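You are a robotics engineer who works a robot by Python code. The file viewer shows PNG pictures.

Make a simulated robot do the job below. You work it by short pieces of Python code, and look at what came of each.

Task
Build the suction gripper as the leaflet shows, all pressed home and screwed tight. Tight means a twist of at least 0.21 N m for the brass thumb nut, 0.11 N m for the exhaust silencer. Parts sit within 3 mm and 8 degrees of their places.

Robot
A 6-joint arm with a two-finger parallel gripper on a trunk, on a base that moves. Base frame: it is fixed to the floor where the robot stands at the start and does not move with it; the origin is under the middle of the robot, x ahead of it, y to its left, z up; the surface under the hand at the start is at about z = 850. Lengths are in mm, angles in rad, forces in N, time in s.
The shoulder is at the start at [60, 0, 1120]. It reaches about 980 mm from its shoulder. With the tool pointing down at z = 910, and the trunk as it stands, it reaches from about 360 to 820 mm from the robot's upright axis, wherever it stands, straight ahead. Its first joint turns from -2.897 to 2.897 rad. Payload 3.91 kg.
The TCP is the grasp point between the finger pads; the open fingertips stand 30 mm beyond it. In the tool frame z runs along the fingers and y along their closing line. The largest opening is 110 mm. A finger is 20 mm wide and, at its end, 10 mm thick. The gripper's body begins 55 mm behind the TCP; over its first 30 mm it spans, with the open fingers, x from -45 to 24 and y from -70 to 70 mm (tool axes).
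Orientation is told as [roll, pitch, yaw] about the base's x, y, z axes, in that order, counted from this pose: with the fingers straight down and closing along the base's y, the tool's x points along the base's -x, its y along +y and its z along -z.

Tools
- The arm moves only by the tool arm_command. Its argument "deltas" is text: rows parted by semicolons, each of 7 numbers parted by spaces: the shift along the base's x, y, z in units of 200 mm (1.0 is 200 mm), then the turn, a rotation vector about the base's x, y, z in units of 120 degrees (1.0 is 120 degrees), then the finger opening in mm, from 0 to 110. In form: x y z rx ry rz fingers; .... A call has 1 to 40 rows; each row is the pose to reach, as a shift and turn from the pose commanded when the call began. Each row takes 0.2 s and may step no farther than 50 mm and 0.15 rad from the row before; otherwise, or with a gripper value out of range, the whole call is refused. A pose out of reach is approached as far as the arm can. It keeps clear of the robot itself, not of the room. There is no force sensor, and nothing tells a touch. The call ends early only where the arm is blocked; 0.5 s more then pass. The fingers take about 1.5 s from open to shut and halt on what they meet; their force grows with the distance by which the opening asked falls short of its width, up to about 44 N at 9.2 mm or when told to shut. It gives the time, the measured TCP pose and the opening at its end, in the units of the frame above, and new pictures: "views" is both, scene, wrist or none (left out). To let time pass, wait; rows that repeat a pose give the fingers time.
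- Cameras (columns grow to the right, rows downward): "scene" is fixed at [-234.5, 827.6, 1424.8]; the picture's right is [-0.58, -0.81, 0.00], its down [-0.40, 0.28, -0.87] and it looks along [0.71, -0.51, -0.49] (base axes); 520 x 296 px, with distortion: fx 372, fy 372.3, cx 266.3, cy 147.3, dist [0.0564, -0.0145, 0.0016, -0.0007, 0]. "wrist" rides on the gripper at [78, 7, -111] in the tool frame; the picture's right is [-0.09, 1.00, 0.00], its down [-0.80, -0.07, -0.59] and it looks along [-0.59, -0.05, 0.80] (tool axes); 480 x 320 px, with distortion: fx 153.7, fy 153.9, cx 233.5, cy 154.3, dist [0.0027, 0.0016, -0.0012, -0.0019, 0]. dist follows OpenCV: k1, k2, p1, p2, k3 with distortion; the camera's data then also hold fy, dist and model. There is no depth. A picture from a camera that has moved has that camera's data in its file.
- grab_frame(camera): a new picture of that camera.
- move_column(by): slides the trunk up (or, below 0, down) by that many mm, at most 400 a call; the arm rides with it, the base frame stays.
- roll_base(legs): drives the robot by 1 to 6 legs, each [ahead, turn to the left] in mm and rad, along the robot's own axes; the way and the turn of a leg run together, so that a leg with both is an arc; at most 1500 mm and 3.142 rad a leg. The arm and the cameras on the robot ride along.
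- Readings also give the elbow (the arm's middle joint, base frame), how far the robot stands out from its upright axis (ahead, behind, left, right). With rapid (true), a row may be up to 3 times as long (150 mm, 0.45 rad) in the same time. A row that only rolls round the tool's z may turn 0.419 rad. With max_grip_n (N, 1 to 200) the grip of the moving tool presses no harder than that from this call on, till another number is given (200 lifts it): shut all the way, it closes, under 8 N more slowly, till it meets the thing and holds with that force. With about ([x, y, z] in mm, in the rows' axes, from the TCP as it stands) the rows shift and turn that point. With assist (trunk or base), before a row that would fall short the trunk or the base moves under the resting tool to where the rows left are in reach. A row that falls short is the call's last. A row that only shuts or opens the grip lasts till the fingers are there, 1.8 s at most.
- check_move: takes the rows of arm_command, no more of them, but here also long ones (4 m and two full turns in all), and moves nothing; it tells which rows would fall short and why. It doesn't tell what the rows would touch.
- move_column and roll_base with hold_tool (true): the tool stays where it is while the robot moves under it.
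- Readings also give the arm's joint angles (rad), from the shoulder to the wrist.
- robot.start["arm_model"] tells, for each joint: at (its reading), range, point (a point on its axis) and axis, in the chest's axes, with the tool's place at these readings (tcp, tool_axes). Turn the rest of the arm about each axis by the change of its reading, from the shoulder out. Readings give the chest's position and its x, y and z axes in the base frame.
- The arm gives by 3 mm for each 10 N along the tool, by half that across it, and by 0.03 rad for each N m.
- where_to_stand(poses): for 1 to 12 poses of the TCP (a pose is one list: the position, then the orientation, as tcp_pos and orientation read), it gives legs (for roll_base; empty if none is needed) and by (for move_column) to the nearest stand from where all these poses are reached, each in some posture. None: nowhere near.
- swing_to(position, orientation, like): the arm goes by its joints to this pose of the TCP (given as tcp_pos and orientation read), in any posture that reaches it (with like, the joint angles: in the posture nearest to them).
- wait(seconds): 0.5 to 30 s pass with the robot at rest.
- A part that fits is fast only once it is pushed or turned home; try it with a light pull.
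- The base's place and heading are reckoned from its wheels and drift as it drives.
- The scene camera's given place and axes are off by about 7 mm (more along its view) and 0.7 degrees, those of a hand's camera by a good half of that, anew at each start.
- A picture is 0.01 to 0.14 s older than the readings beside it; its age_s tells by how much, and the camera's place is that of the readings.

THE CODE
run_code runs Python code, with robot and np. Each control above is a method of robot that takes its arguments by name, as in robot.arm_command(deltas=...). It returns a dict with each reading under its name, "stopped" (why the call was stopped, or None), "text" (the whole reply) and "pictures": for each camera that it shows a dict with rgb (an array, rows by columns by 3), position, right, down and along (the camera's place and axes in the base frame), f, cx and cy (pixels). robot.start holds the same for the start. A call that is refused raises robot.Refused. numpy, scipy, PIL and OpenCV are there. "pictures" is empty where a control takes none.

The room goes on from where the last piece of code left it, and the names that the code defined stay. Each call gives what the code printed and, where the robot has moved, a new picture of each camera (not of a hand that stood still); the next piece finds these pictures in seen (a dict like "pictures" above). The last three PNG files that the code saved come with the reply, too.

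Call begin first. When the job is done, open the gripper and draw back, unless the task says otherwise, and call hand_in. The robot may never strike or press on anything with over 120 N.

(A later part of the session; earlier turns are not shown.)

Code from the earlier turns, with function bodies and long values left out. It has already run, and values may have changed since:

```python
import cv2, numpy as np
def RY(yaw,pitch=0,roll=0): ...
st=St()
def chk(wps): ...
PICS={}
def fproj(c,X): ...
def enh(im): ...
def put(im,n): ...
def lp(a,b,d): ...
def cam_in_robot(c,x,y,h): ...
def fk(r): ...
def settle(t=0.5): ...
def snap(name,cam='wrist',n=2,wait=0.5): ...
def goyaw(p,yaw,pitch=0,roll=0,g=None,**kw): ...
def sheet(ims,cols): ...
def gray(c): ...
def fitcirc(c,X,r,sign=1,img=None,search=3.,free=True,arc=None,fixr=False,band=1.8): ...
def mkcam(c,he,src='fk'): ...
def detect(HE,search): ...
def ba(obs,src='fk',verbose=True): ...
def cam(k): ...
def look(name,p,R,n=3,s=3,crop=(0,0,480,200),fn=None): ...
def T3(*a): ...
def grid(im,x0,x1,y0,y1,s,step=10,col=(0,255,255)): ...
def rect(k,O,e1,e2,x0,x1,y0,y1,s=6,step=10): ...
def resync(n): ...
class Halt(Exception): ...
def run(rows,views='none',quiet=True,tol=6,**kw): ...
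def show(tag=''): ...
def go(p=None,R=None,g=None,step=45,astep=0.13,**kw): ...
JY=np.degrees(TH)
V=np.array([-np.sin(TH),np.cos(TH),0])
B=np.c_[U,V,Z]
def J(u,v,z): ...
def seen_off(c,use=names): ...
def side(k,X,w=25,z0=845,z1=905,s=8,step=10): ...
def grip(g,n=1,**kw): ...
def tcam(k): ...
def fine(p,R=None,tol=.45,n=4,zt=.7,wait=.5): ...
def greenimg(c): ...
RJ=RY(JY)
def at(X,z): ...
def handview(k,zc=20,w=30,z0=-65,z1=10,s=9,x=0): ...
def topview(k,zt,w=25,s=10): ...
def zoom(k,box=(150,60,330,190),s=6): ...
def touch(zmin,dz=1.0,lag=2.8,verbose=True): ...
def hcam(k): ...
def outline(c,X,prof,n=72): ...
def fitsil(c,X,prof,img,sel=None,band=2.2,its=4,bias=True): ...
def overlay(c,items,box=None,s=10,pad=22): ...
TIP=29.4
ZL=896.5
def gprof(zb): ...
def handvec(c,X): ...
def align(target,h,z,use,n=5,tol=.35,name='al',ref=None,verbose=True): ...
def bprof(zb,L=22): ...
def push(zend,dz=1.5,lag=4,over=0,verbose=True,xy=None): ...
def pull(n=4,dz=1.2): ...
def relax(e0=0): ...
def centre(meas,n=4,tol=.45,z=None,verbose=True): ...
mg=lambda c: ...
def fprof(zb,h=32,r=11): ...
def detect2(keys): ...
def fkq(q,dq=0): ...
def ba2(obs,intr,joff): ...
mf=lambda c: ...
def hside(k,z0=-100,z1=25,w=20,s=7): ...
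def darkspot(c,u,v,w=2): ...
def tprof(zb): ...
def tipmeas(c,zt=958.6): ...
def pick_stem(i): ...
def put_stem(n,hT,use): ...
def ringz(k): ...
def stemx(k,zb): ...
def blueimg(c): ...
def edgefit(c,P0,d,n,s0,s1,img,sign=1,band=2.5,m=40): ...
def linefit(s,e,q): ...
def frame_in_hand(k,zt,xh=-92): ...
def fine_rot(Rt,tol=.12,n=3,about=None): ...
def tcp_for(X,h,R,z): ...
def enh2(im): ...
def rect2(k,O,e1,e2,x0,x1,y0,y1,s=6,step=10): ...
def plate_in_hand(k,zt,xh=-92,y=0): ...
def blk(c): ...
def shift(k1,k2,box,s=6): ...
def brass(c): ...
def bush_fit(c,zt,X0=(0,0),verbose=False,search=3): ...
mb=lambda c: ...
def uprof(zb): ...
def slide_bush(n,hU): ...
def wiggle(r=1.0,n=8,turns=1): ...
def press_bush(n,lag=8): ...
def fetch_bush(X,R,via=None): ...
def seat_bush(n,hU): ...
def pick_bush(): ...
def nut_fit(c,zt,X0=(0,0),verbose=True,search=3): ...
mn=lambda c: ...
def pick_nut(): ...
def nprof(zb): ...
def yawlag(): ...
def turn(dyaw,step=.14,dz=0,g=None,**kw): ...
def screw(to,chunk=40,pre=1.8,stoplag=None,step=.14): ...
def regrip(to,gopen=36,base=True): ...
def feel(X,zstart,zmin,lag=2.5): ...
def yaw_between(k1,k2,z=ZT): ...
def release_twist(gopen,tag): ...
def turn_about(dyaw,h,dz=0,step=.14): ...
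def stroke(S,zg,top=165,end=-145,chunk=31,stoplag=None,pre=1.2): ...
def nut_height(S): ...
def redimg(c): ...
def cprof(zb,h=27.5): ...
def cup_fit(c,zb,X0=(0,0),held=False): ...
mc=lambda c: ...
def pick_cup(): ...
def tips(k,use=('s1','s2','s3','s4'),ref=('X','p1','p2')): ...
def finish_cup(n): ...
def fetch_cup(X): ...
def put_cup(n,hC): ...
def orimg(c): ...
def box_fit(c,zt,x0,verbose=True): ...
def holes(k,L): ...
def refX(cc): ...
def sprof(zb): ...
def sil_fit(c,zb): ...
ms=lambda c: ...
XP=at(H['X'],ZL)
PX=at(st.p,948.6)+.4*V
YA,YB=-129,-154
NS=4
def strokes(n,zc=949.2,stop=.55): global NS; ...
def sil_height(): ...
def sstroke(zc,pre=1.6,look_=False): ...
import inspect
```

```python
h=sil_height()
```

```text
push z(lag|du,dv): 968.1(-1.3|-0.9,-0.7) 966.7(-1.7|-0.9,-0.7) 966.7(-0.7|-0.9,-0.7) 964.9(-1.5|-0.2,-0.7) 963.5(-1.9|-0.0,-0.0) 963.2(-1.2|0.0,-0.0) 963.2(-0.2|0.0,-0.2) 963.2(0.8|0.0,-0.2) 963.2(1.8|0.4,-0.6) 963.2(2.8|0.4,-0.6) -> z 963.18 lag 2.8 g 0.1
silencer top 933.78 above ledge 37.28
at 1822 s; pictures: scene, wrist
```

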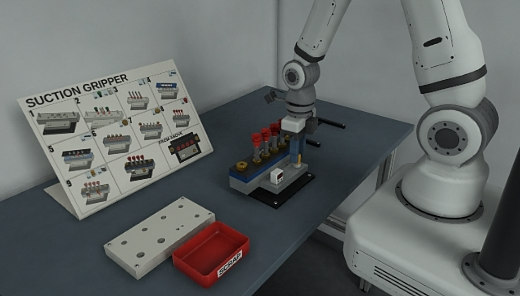

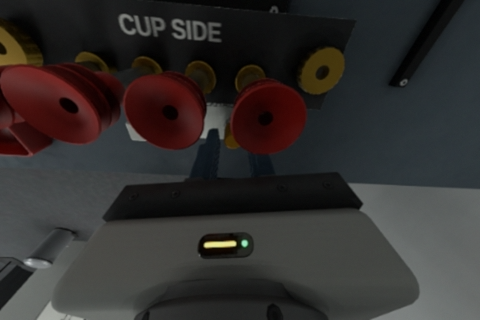

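```python
strokes(12,zc=948.8)
h=sil_height()
```

```text
37:948.1>947.9 L0.30>0.07 | 38:948.1>948.1 L-0.12>0.22 | 39:948.1>947.7 L0.05>0.23 | 40:948.1>948.1 L-0.04>0.12 | 41:948.8>948.8 L0.08>0.33 | 42:948.1>947.7 L0.18>-0.03 | 43:948.8>948.8 L0.33>0.00 | 44:948.6>948.4 L0.21>0.26 | 45:948.1>948.1 L0.18>0.59 | 46:947.7>947.9 L0.32>0.58 | 47:947.9>947.7 L0.27>0.47 | 48:947.9>947.7 L0.33>0.67
push z(lag|du,dv): 968.5(-0.1|0.2,-0.0) 968.0(0.4|0.4,-1.1) 966.4(-0.2|0.0,-0.7) 965.6(0.1|-0.1,-0.7) 965.6(1.1|-0.1,-0.7) 963.5(0.0|-0.2,-0.7) 962.5(-0.0|-0.1,-0.7) 962.5(1.0|0.3,-0.7) 962.5(2.0|0.3,-0.7) 961.8(2.3|-0.0,-0.7) -> z 962.15 lag 2.6 g 0.0
silencer top 932.75 above ledge 36.25
at 1889 s; pictures: scene, wrist
```

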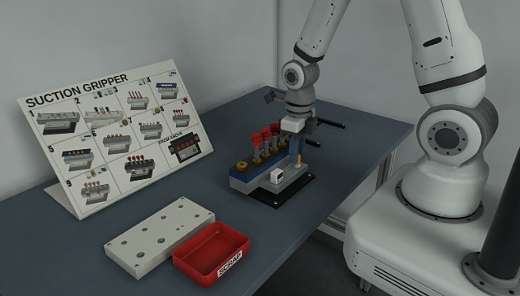

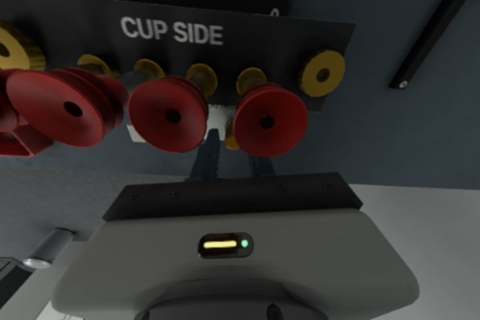

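```python
for k in range(3):
    strokes(1,zc=948.6)
    release_twist(25,'tw%d'%k)
```

```text
49:948.1>948.1 L0.30>0.78
lag loaded 0.78 free 0.26, J7 2.955->2.964, camera turn -0.38 deg (array([0.57, 0.53]), 83) => twist 0.30 / 0.22 N m
50:947.7>947.5 L0.07>0.74
lag loaded 0.74 free 0.22, J7 2.967->2.976, camera turn -0.50 deg (array([-0.65,  0.3 ]), 70) => twist 0.30 / 0.29 N m
51:948.1>948.1 L-0.03>0.75
lag loaded 0.75 free 0.29, J7 2.964->2.972, camera turn -0.38 deg (array([1.23, 0.74]), 71) => twist 0.27 / 0.22 N m
at 1904 s; pictures: scene, wrist
```

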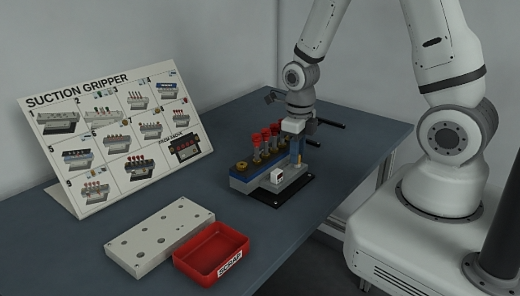

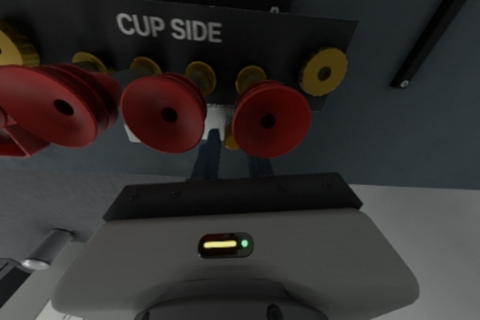

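```python
grip(28)
go(at(PX,985),step=6)
go(at(PX,1090),step=15)
print(st.last['tcp_pos'],st.last['joint angles'])
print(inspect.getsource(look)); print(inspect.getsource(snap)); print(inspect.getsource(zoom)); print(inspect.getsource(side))
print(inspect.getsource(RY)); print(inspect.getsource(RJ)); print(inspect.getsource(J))
```

```text
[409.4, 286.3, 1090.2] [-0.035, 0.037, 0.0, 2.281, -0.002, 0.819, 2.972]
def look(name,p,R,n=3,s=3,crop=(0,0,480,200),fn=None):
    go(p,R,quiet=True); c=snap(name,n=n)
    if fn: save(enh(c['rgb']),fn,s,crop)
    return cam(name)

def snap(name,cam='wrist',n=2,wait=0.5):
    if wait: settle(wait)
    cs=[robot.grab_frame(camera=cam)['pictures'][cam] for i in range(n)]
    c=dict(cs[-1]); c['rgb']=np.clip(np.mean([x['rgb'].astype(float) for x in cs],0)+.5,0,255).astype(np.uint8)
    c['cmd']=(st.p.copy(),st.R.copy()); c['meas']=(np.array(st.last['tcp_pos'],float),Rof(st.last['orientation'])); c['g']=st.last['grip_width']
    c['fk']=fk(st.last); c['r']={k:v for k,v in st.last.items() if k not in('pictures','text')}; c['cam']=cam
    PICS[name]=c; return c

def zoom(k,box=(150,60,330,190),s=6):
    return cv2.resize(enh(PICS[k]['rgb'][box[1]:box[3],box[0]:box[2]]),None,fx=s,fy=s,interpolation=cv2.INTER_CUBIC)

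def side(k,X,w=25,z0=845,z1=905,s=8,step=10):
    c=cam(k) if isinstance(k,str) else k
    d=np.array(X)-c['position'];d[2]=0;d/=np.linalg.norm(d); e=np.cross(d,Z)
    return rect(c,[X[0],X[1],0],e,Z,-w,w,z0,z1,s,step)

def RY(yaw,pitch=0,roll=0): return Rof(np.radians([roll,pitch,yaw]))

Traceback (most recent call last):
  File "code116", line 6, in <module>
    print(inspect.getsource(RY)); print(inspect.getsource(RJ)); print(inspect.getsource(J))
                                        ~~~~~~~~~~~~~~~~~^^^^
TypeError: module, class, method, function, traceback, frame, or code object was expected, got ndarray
at 1909 s; pictures: scene, wrist
```

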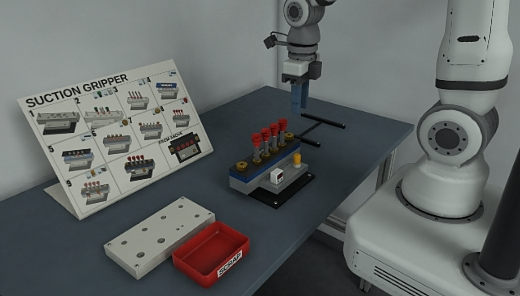

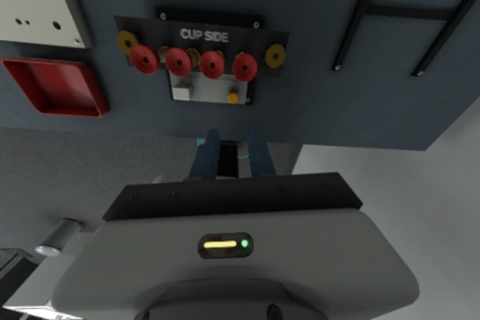

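```python
snap('fin_w0',n=4)
turn(JY-st.yaw,step=.3)
snap('fin_w1',n=4)
snap('fin_s','scene',n=8,wait=0)
from PIL import Image
Image.fromarray(zoom('fin_s',(205,105,335,220),9)).save('f1.png')
Image.fromarray(zoom('fin_w0',(95,0,315,125),7)).save('f2.png')
Image.fromarray(zoom('fin_s',(10,55,220,225),7)).save('f3.png')
print(st.last['tcp_pos'],st.yaw, JY, XP, (XP-J(0,0,0))@B)
```

```text
[409.3, 286.8, 1088.9] 17.35827550241453 17.358275502414514 [409.74 286.43 896.5 ] [-55.9  -44.91 896.5 ]
at 1912 s; pictures: scene, wrist, f1.png, f2.png, f3.png
```

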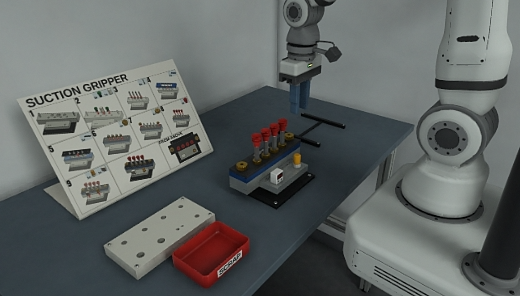

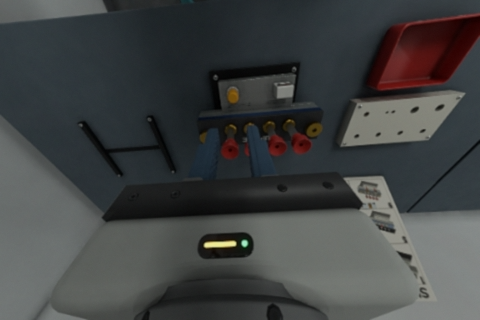

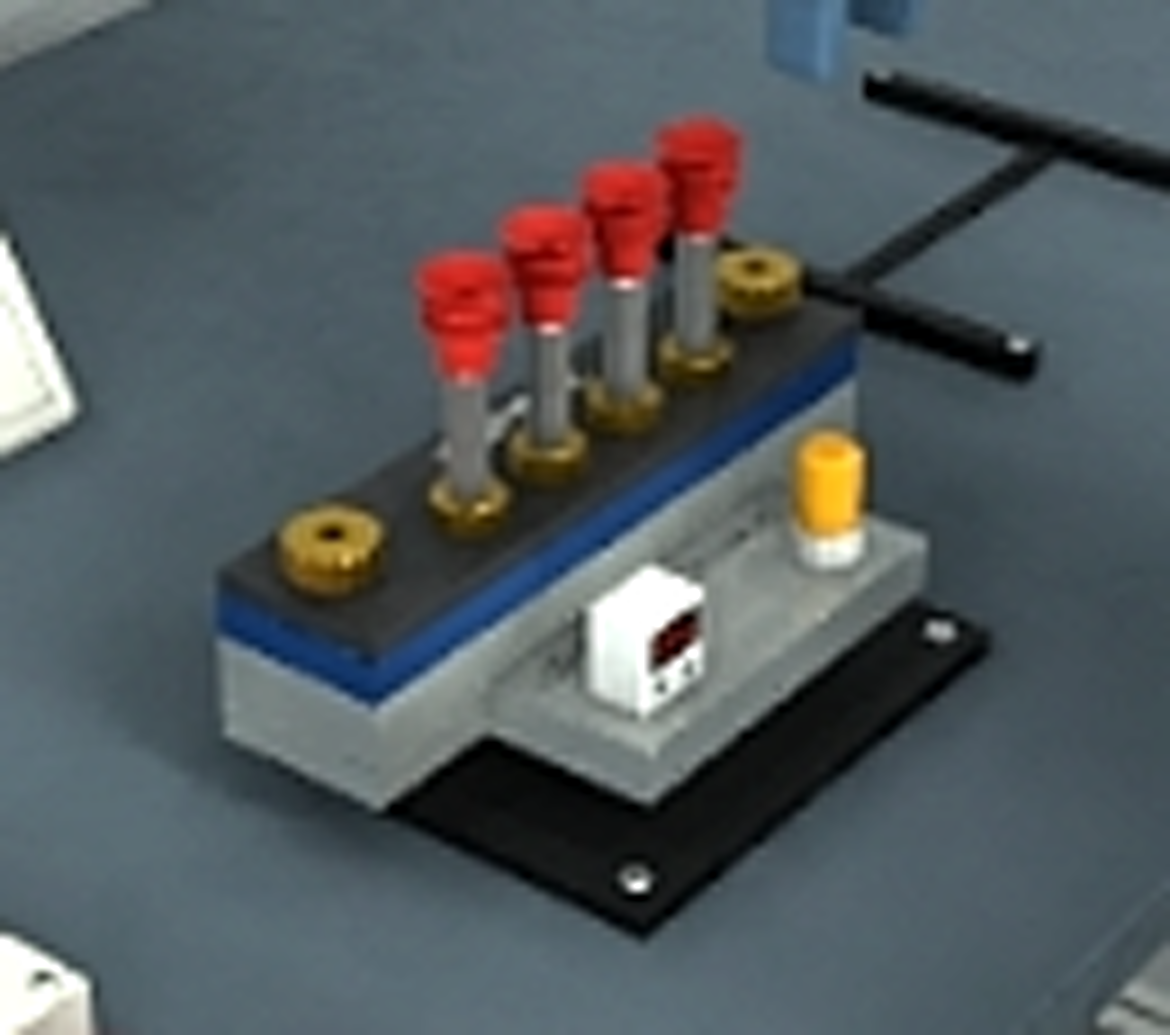

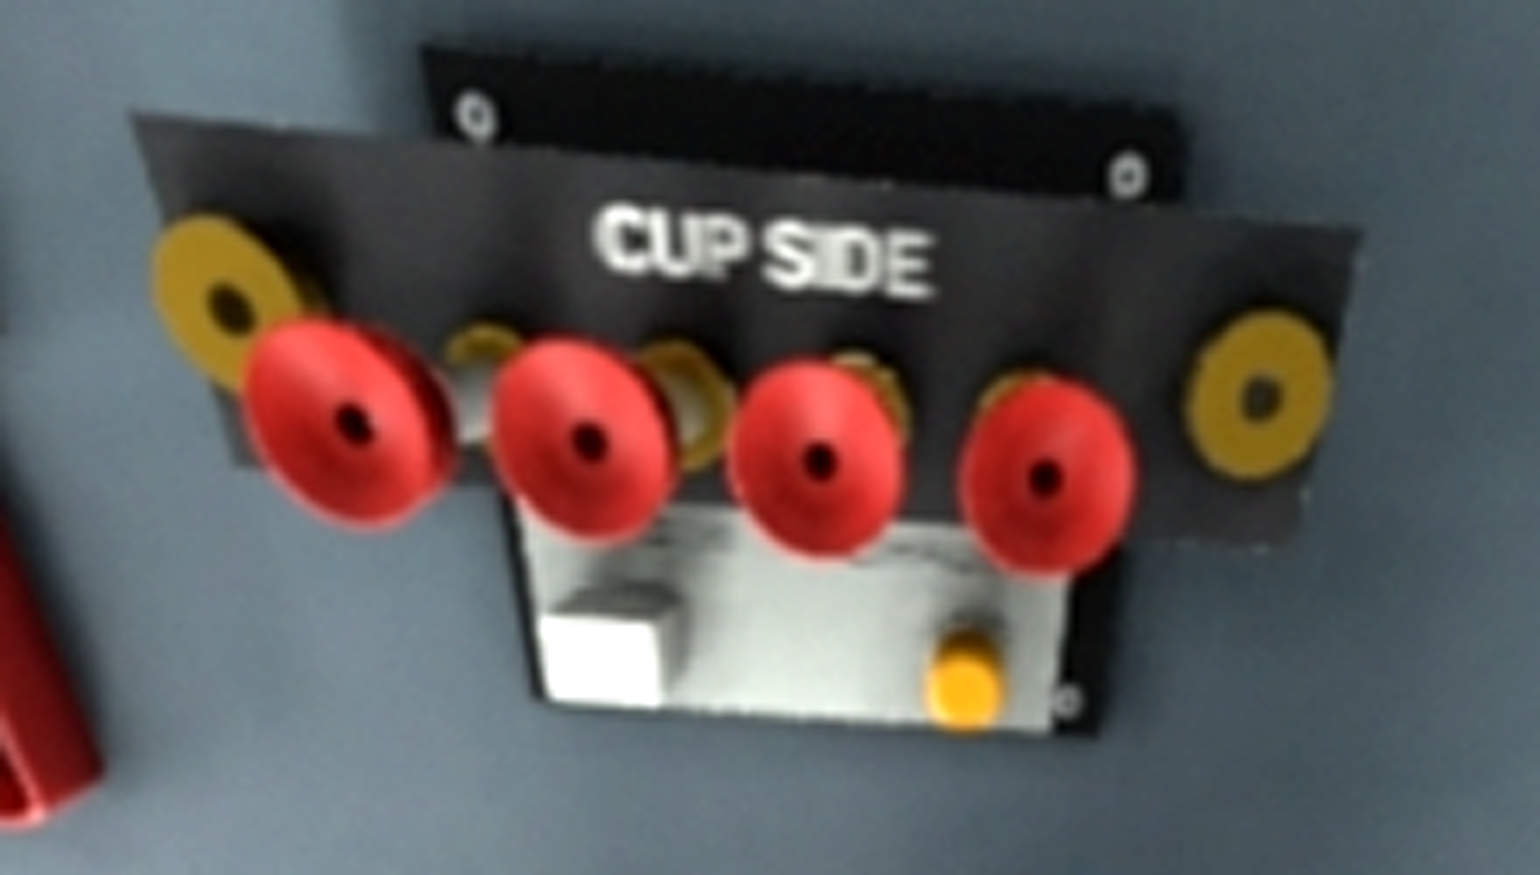

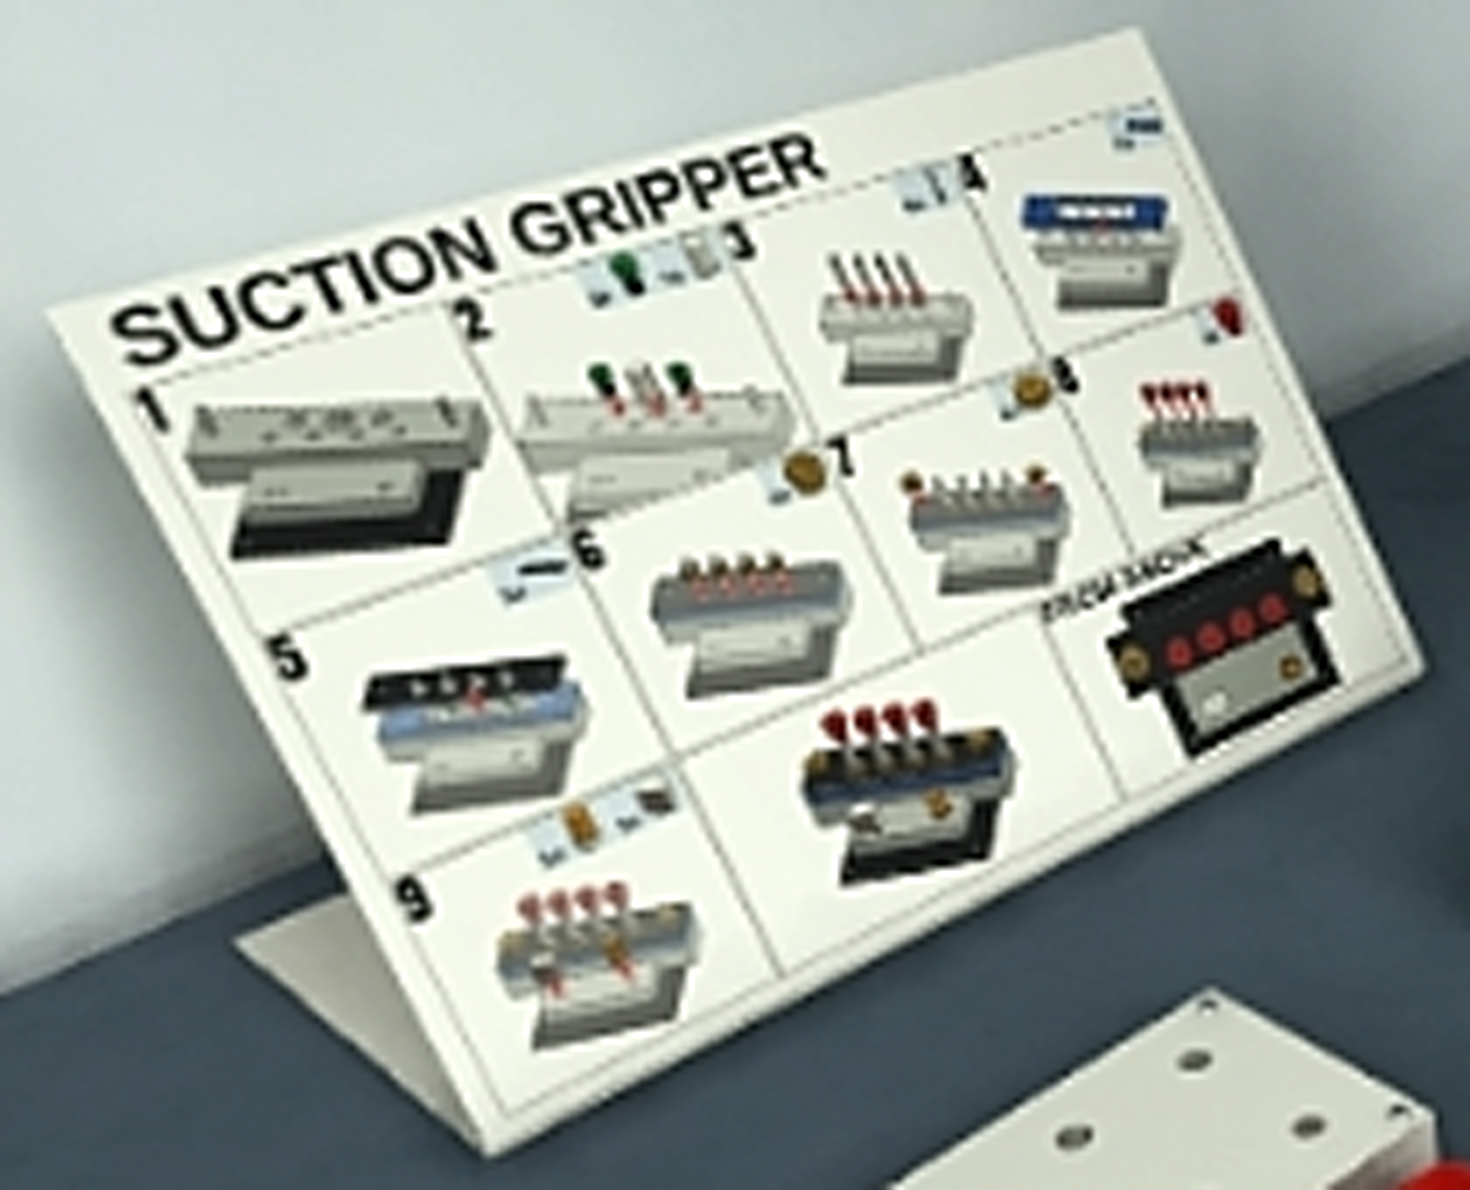

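```python
go(J(-110,0,1130),RJ,g=80,step=25)
settle()
snap('fin_w2',n=4)
Image.fromarray(zoom('fin_w2',(140,60,340,190),7)).save('f1.png')
print(st.last['tcp_pos'],st.last['grip_width'])
```

```text
[344.3, 311.1, 1129.2] 80.2
at 1915 s; pictures: scene, wrist, f1.png
```

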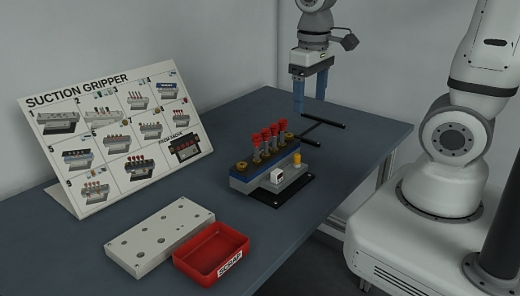

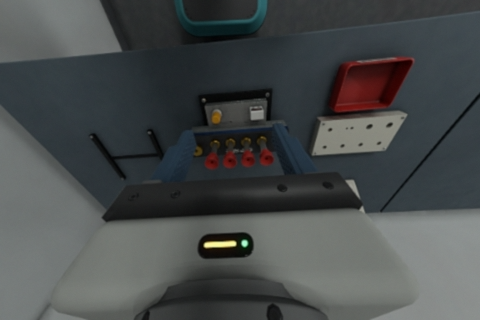

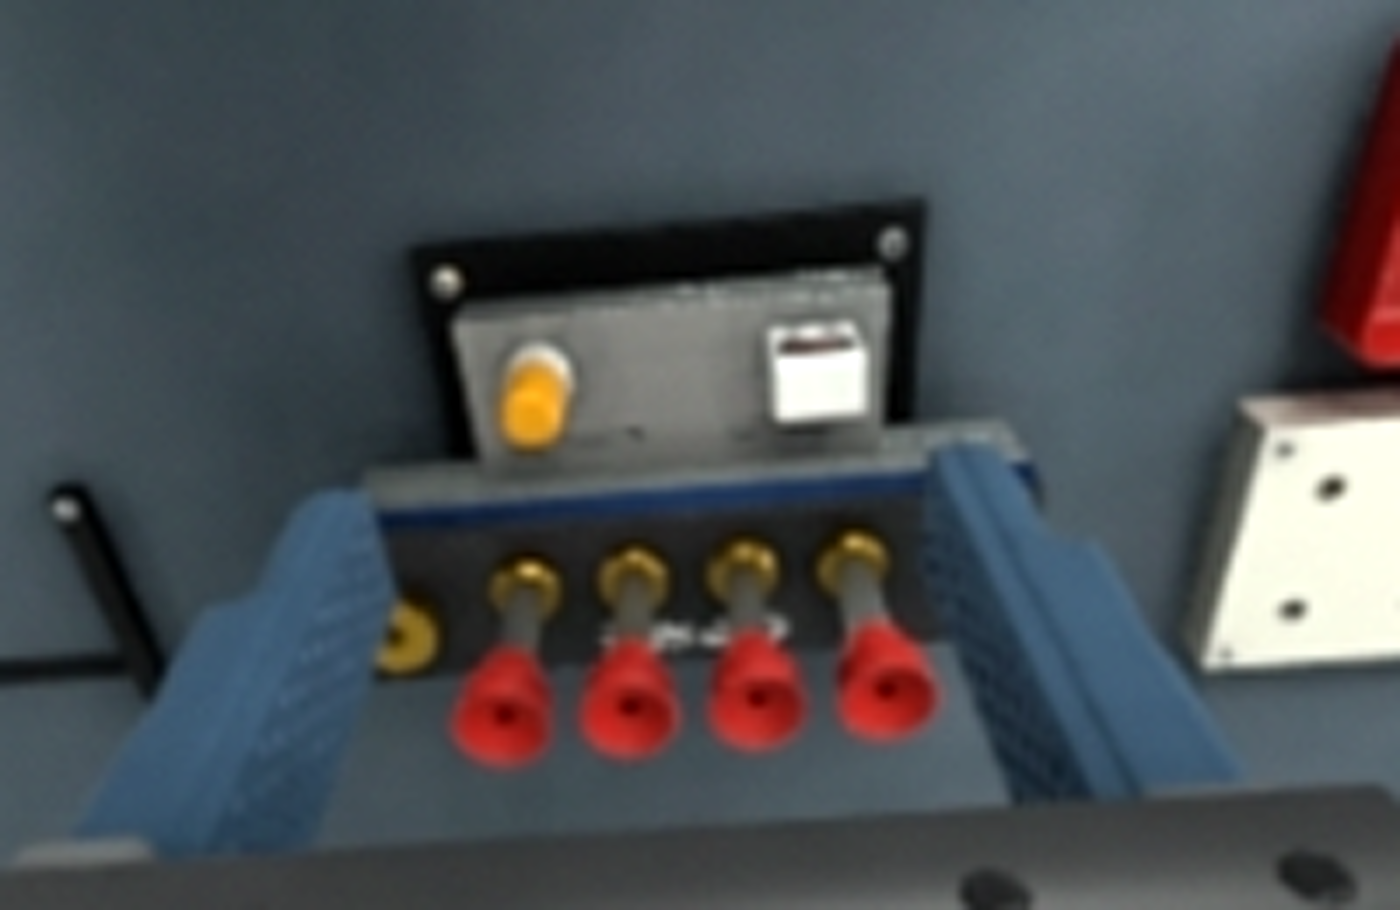

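Request:
hand_in()

```text
Handed in.
```

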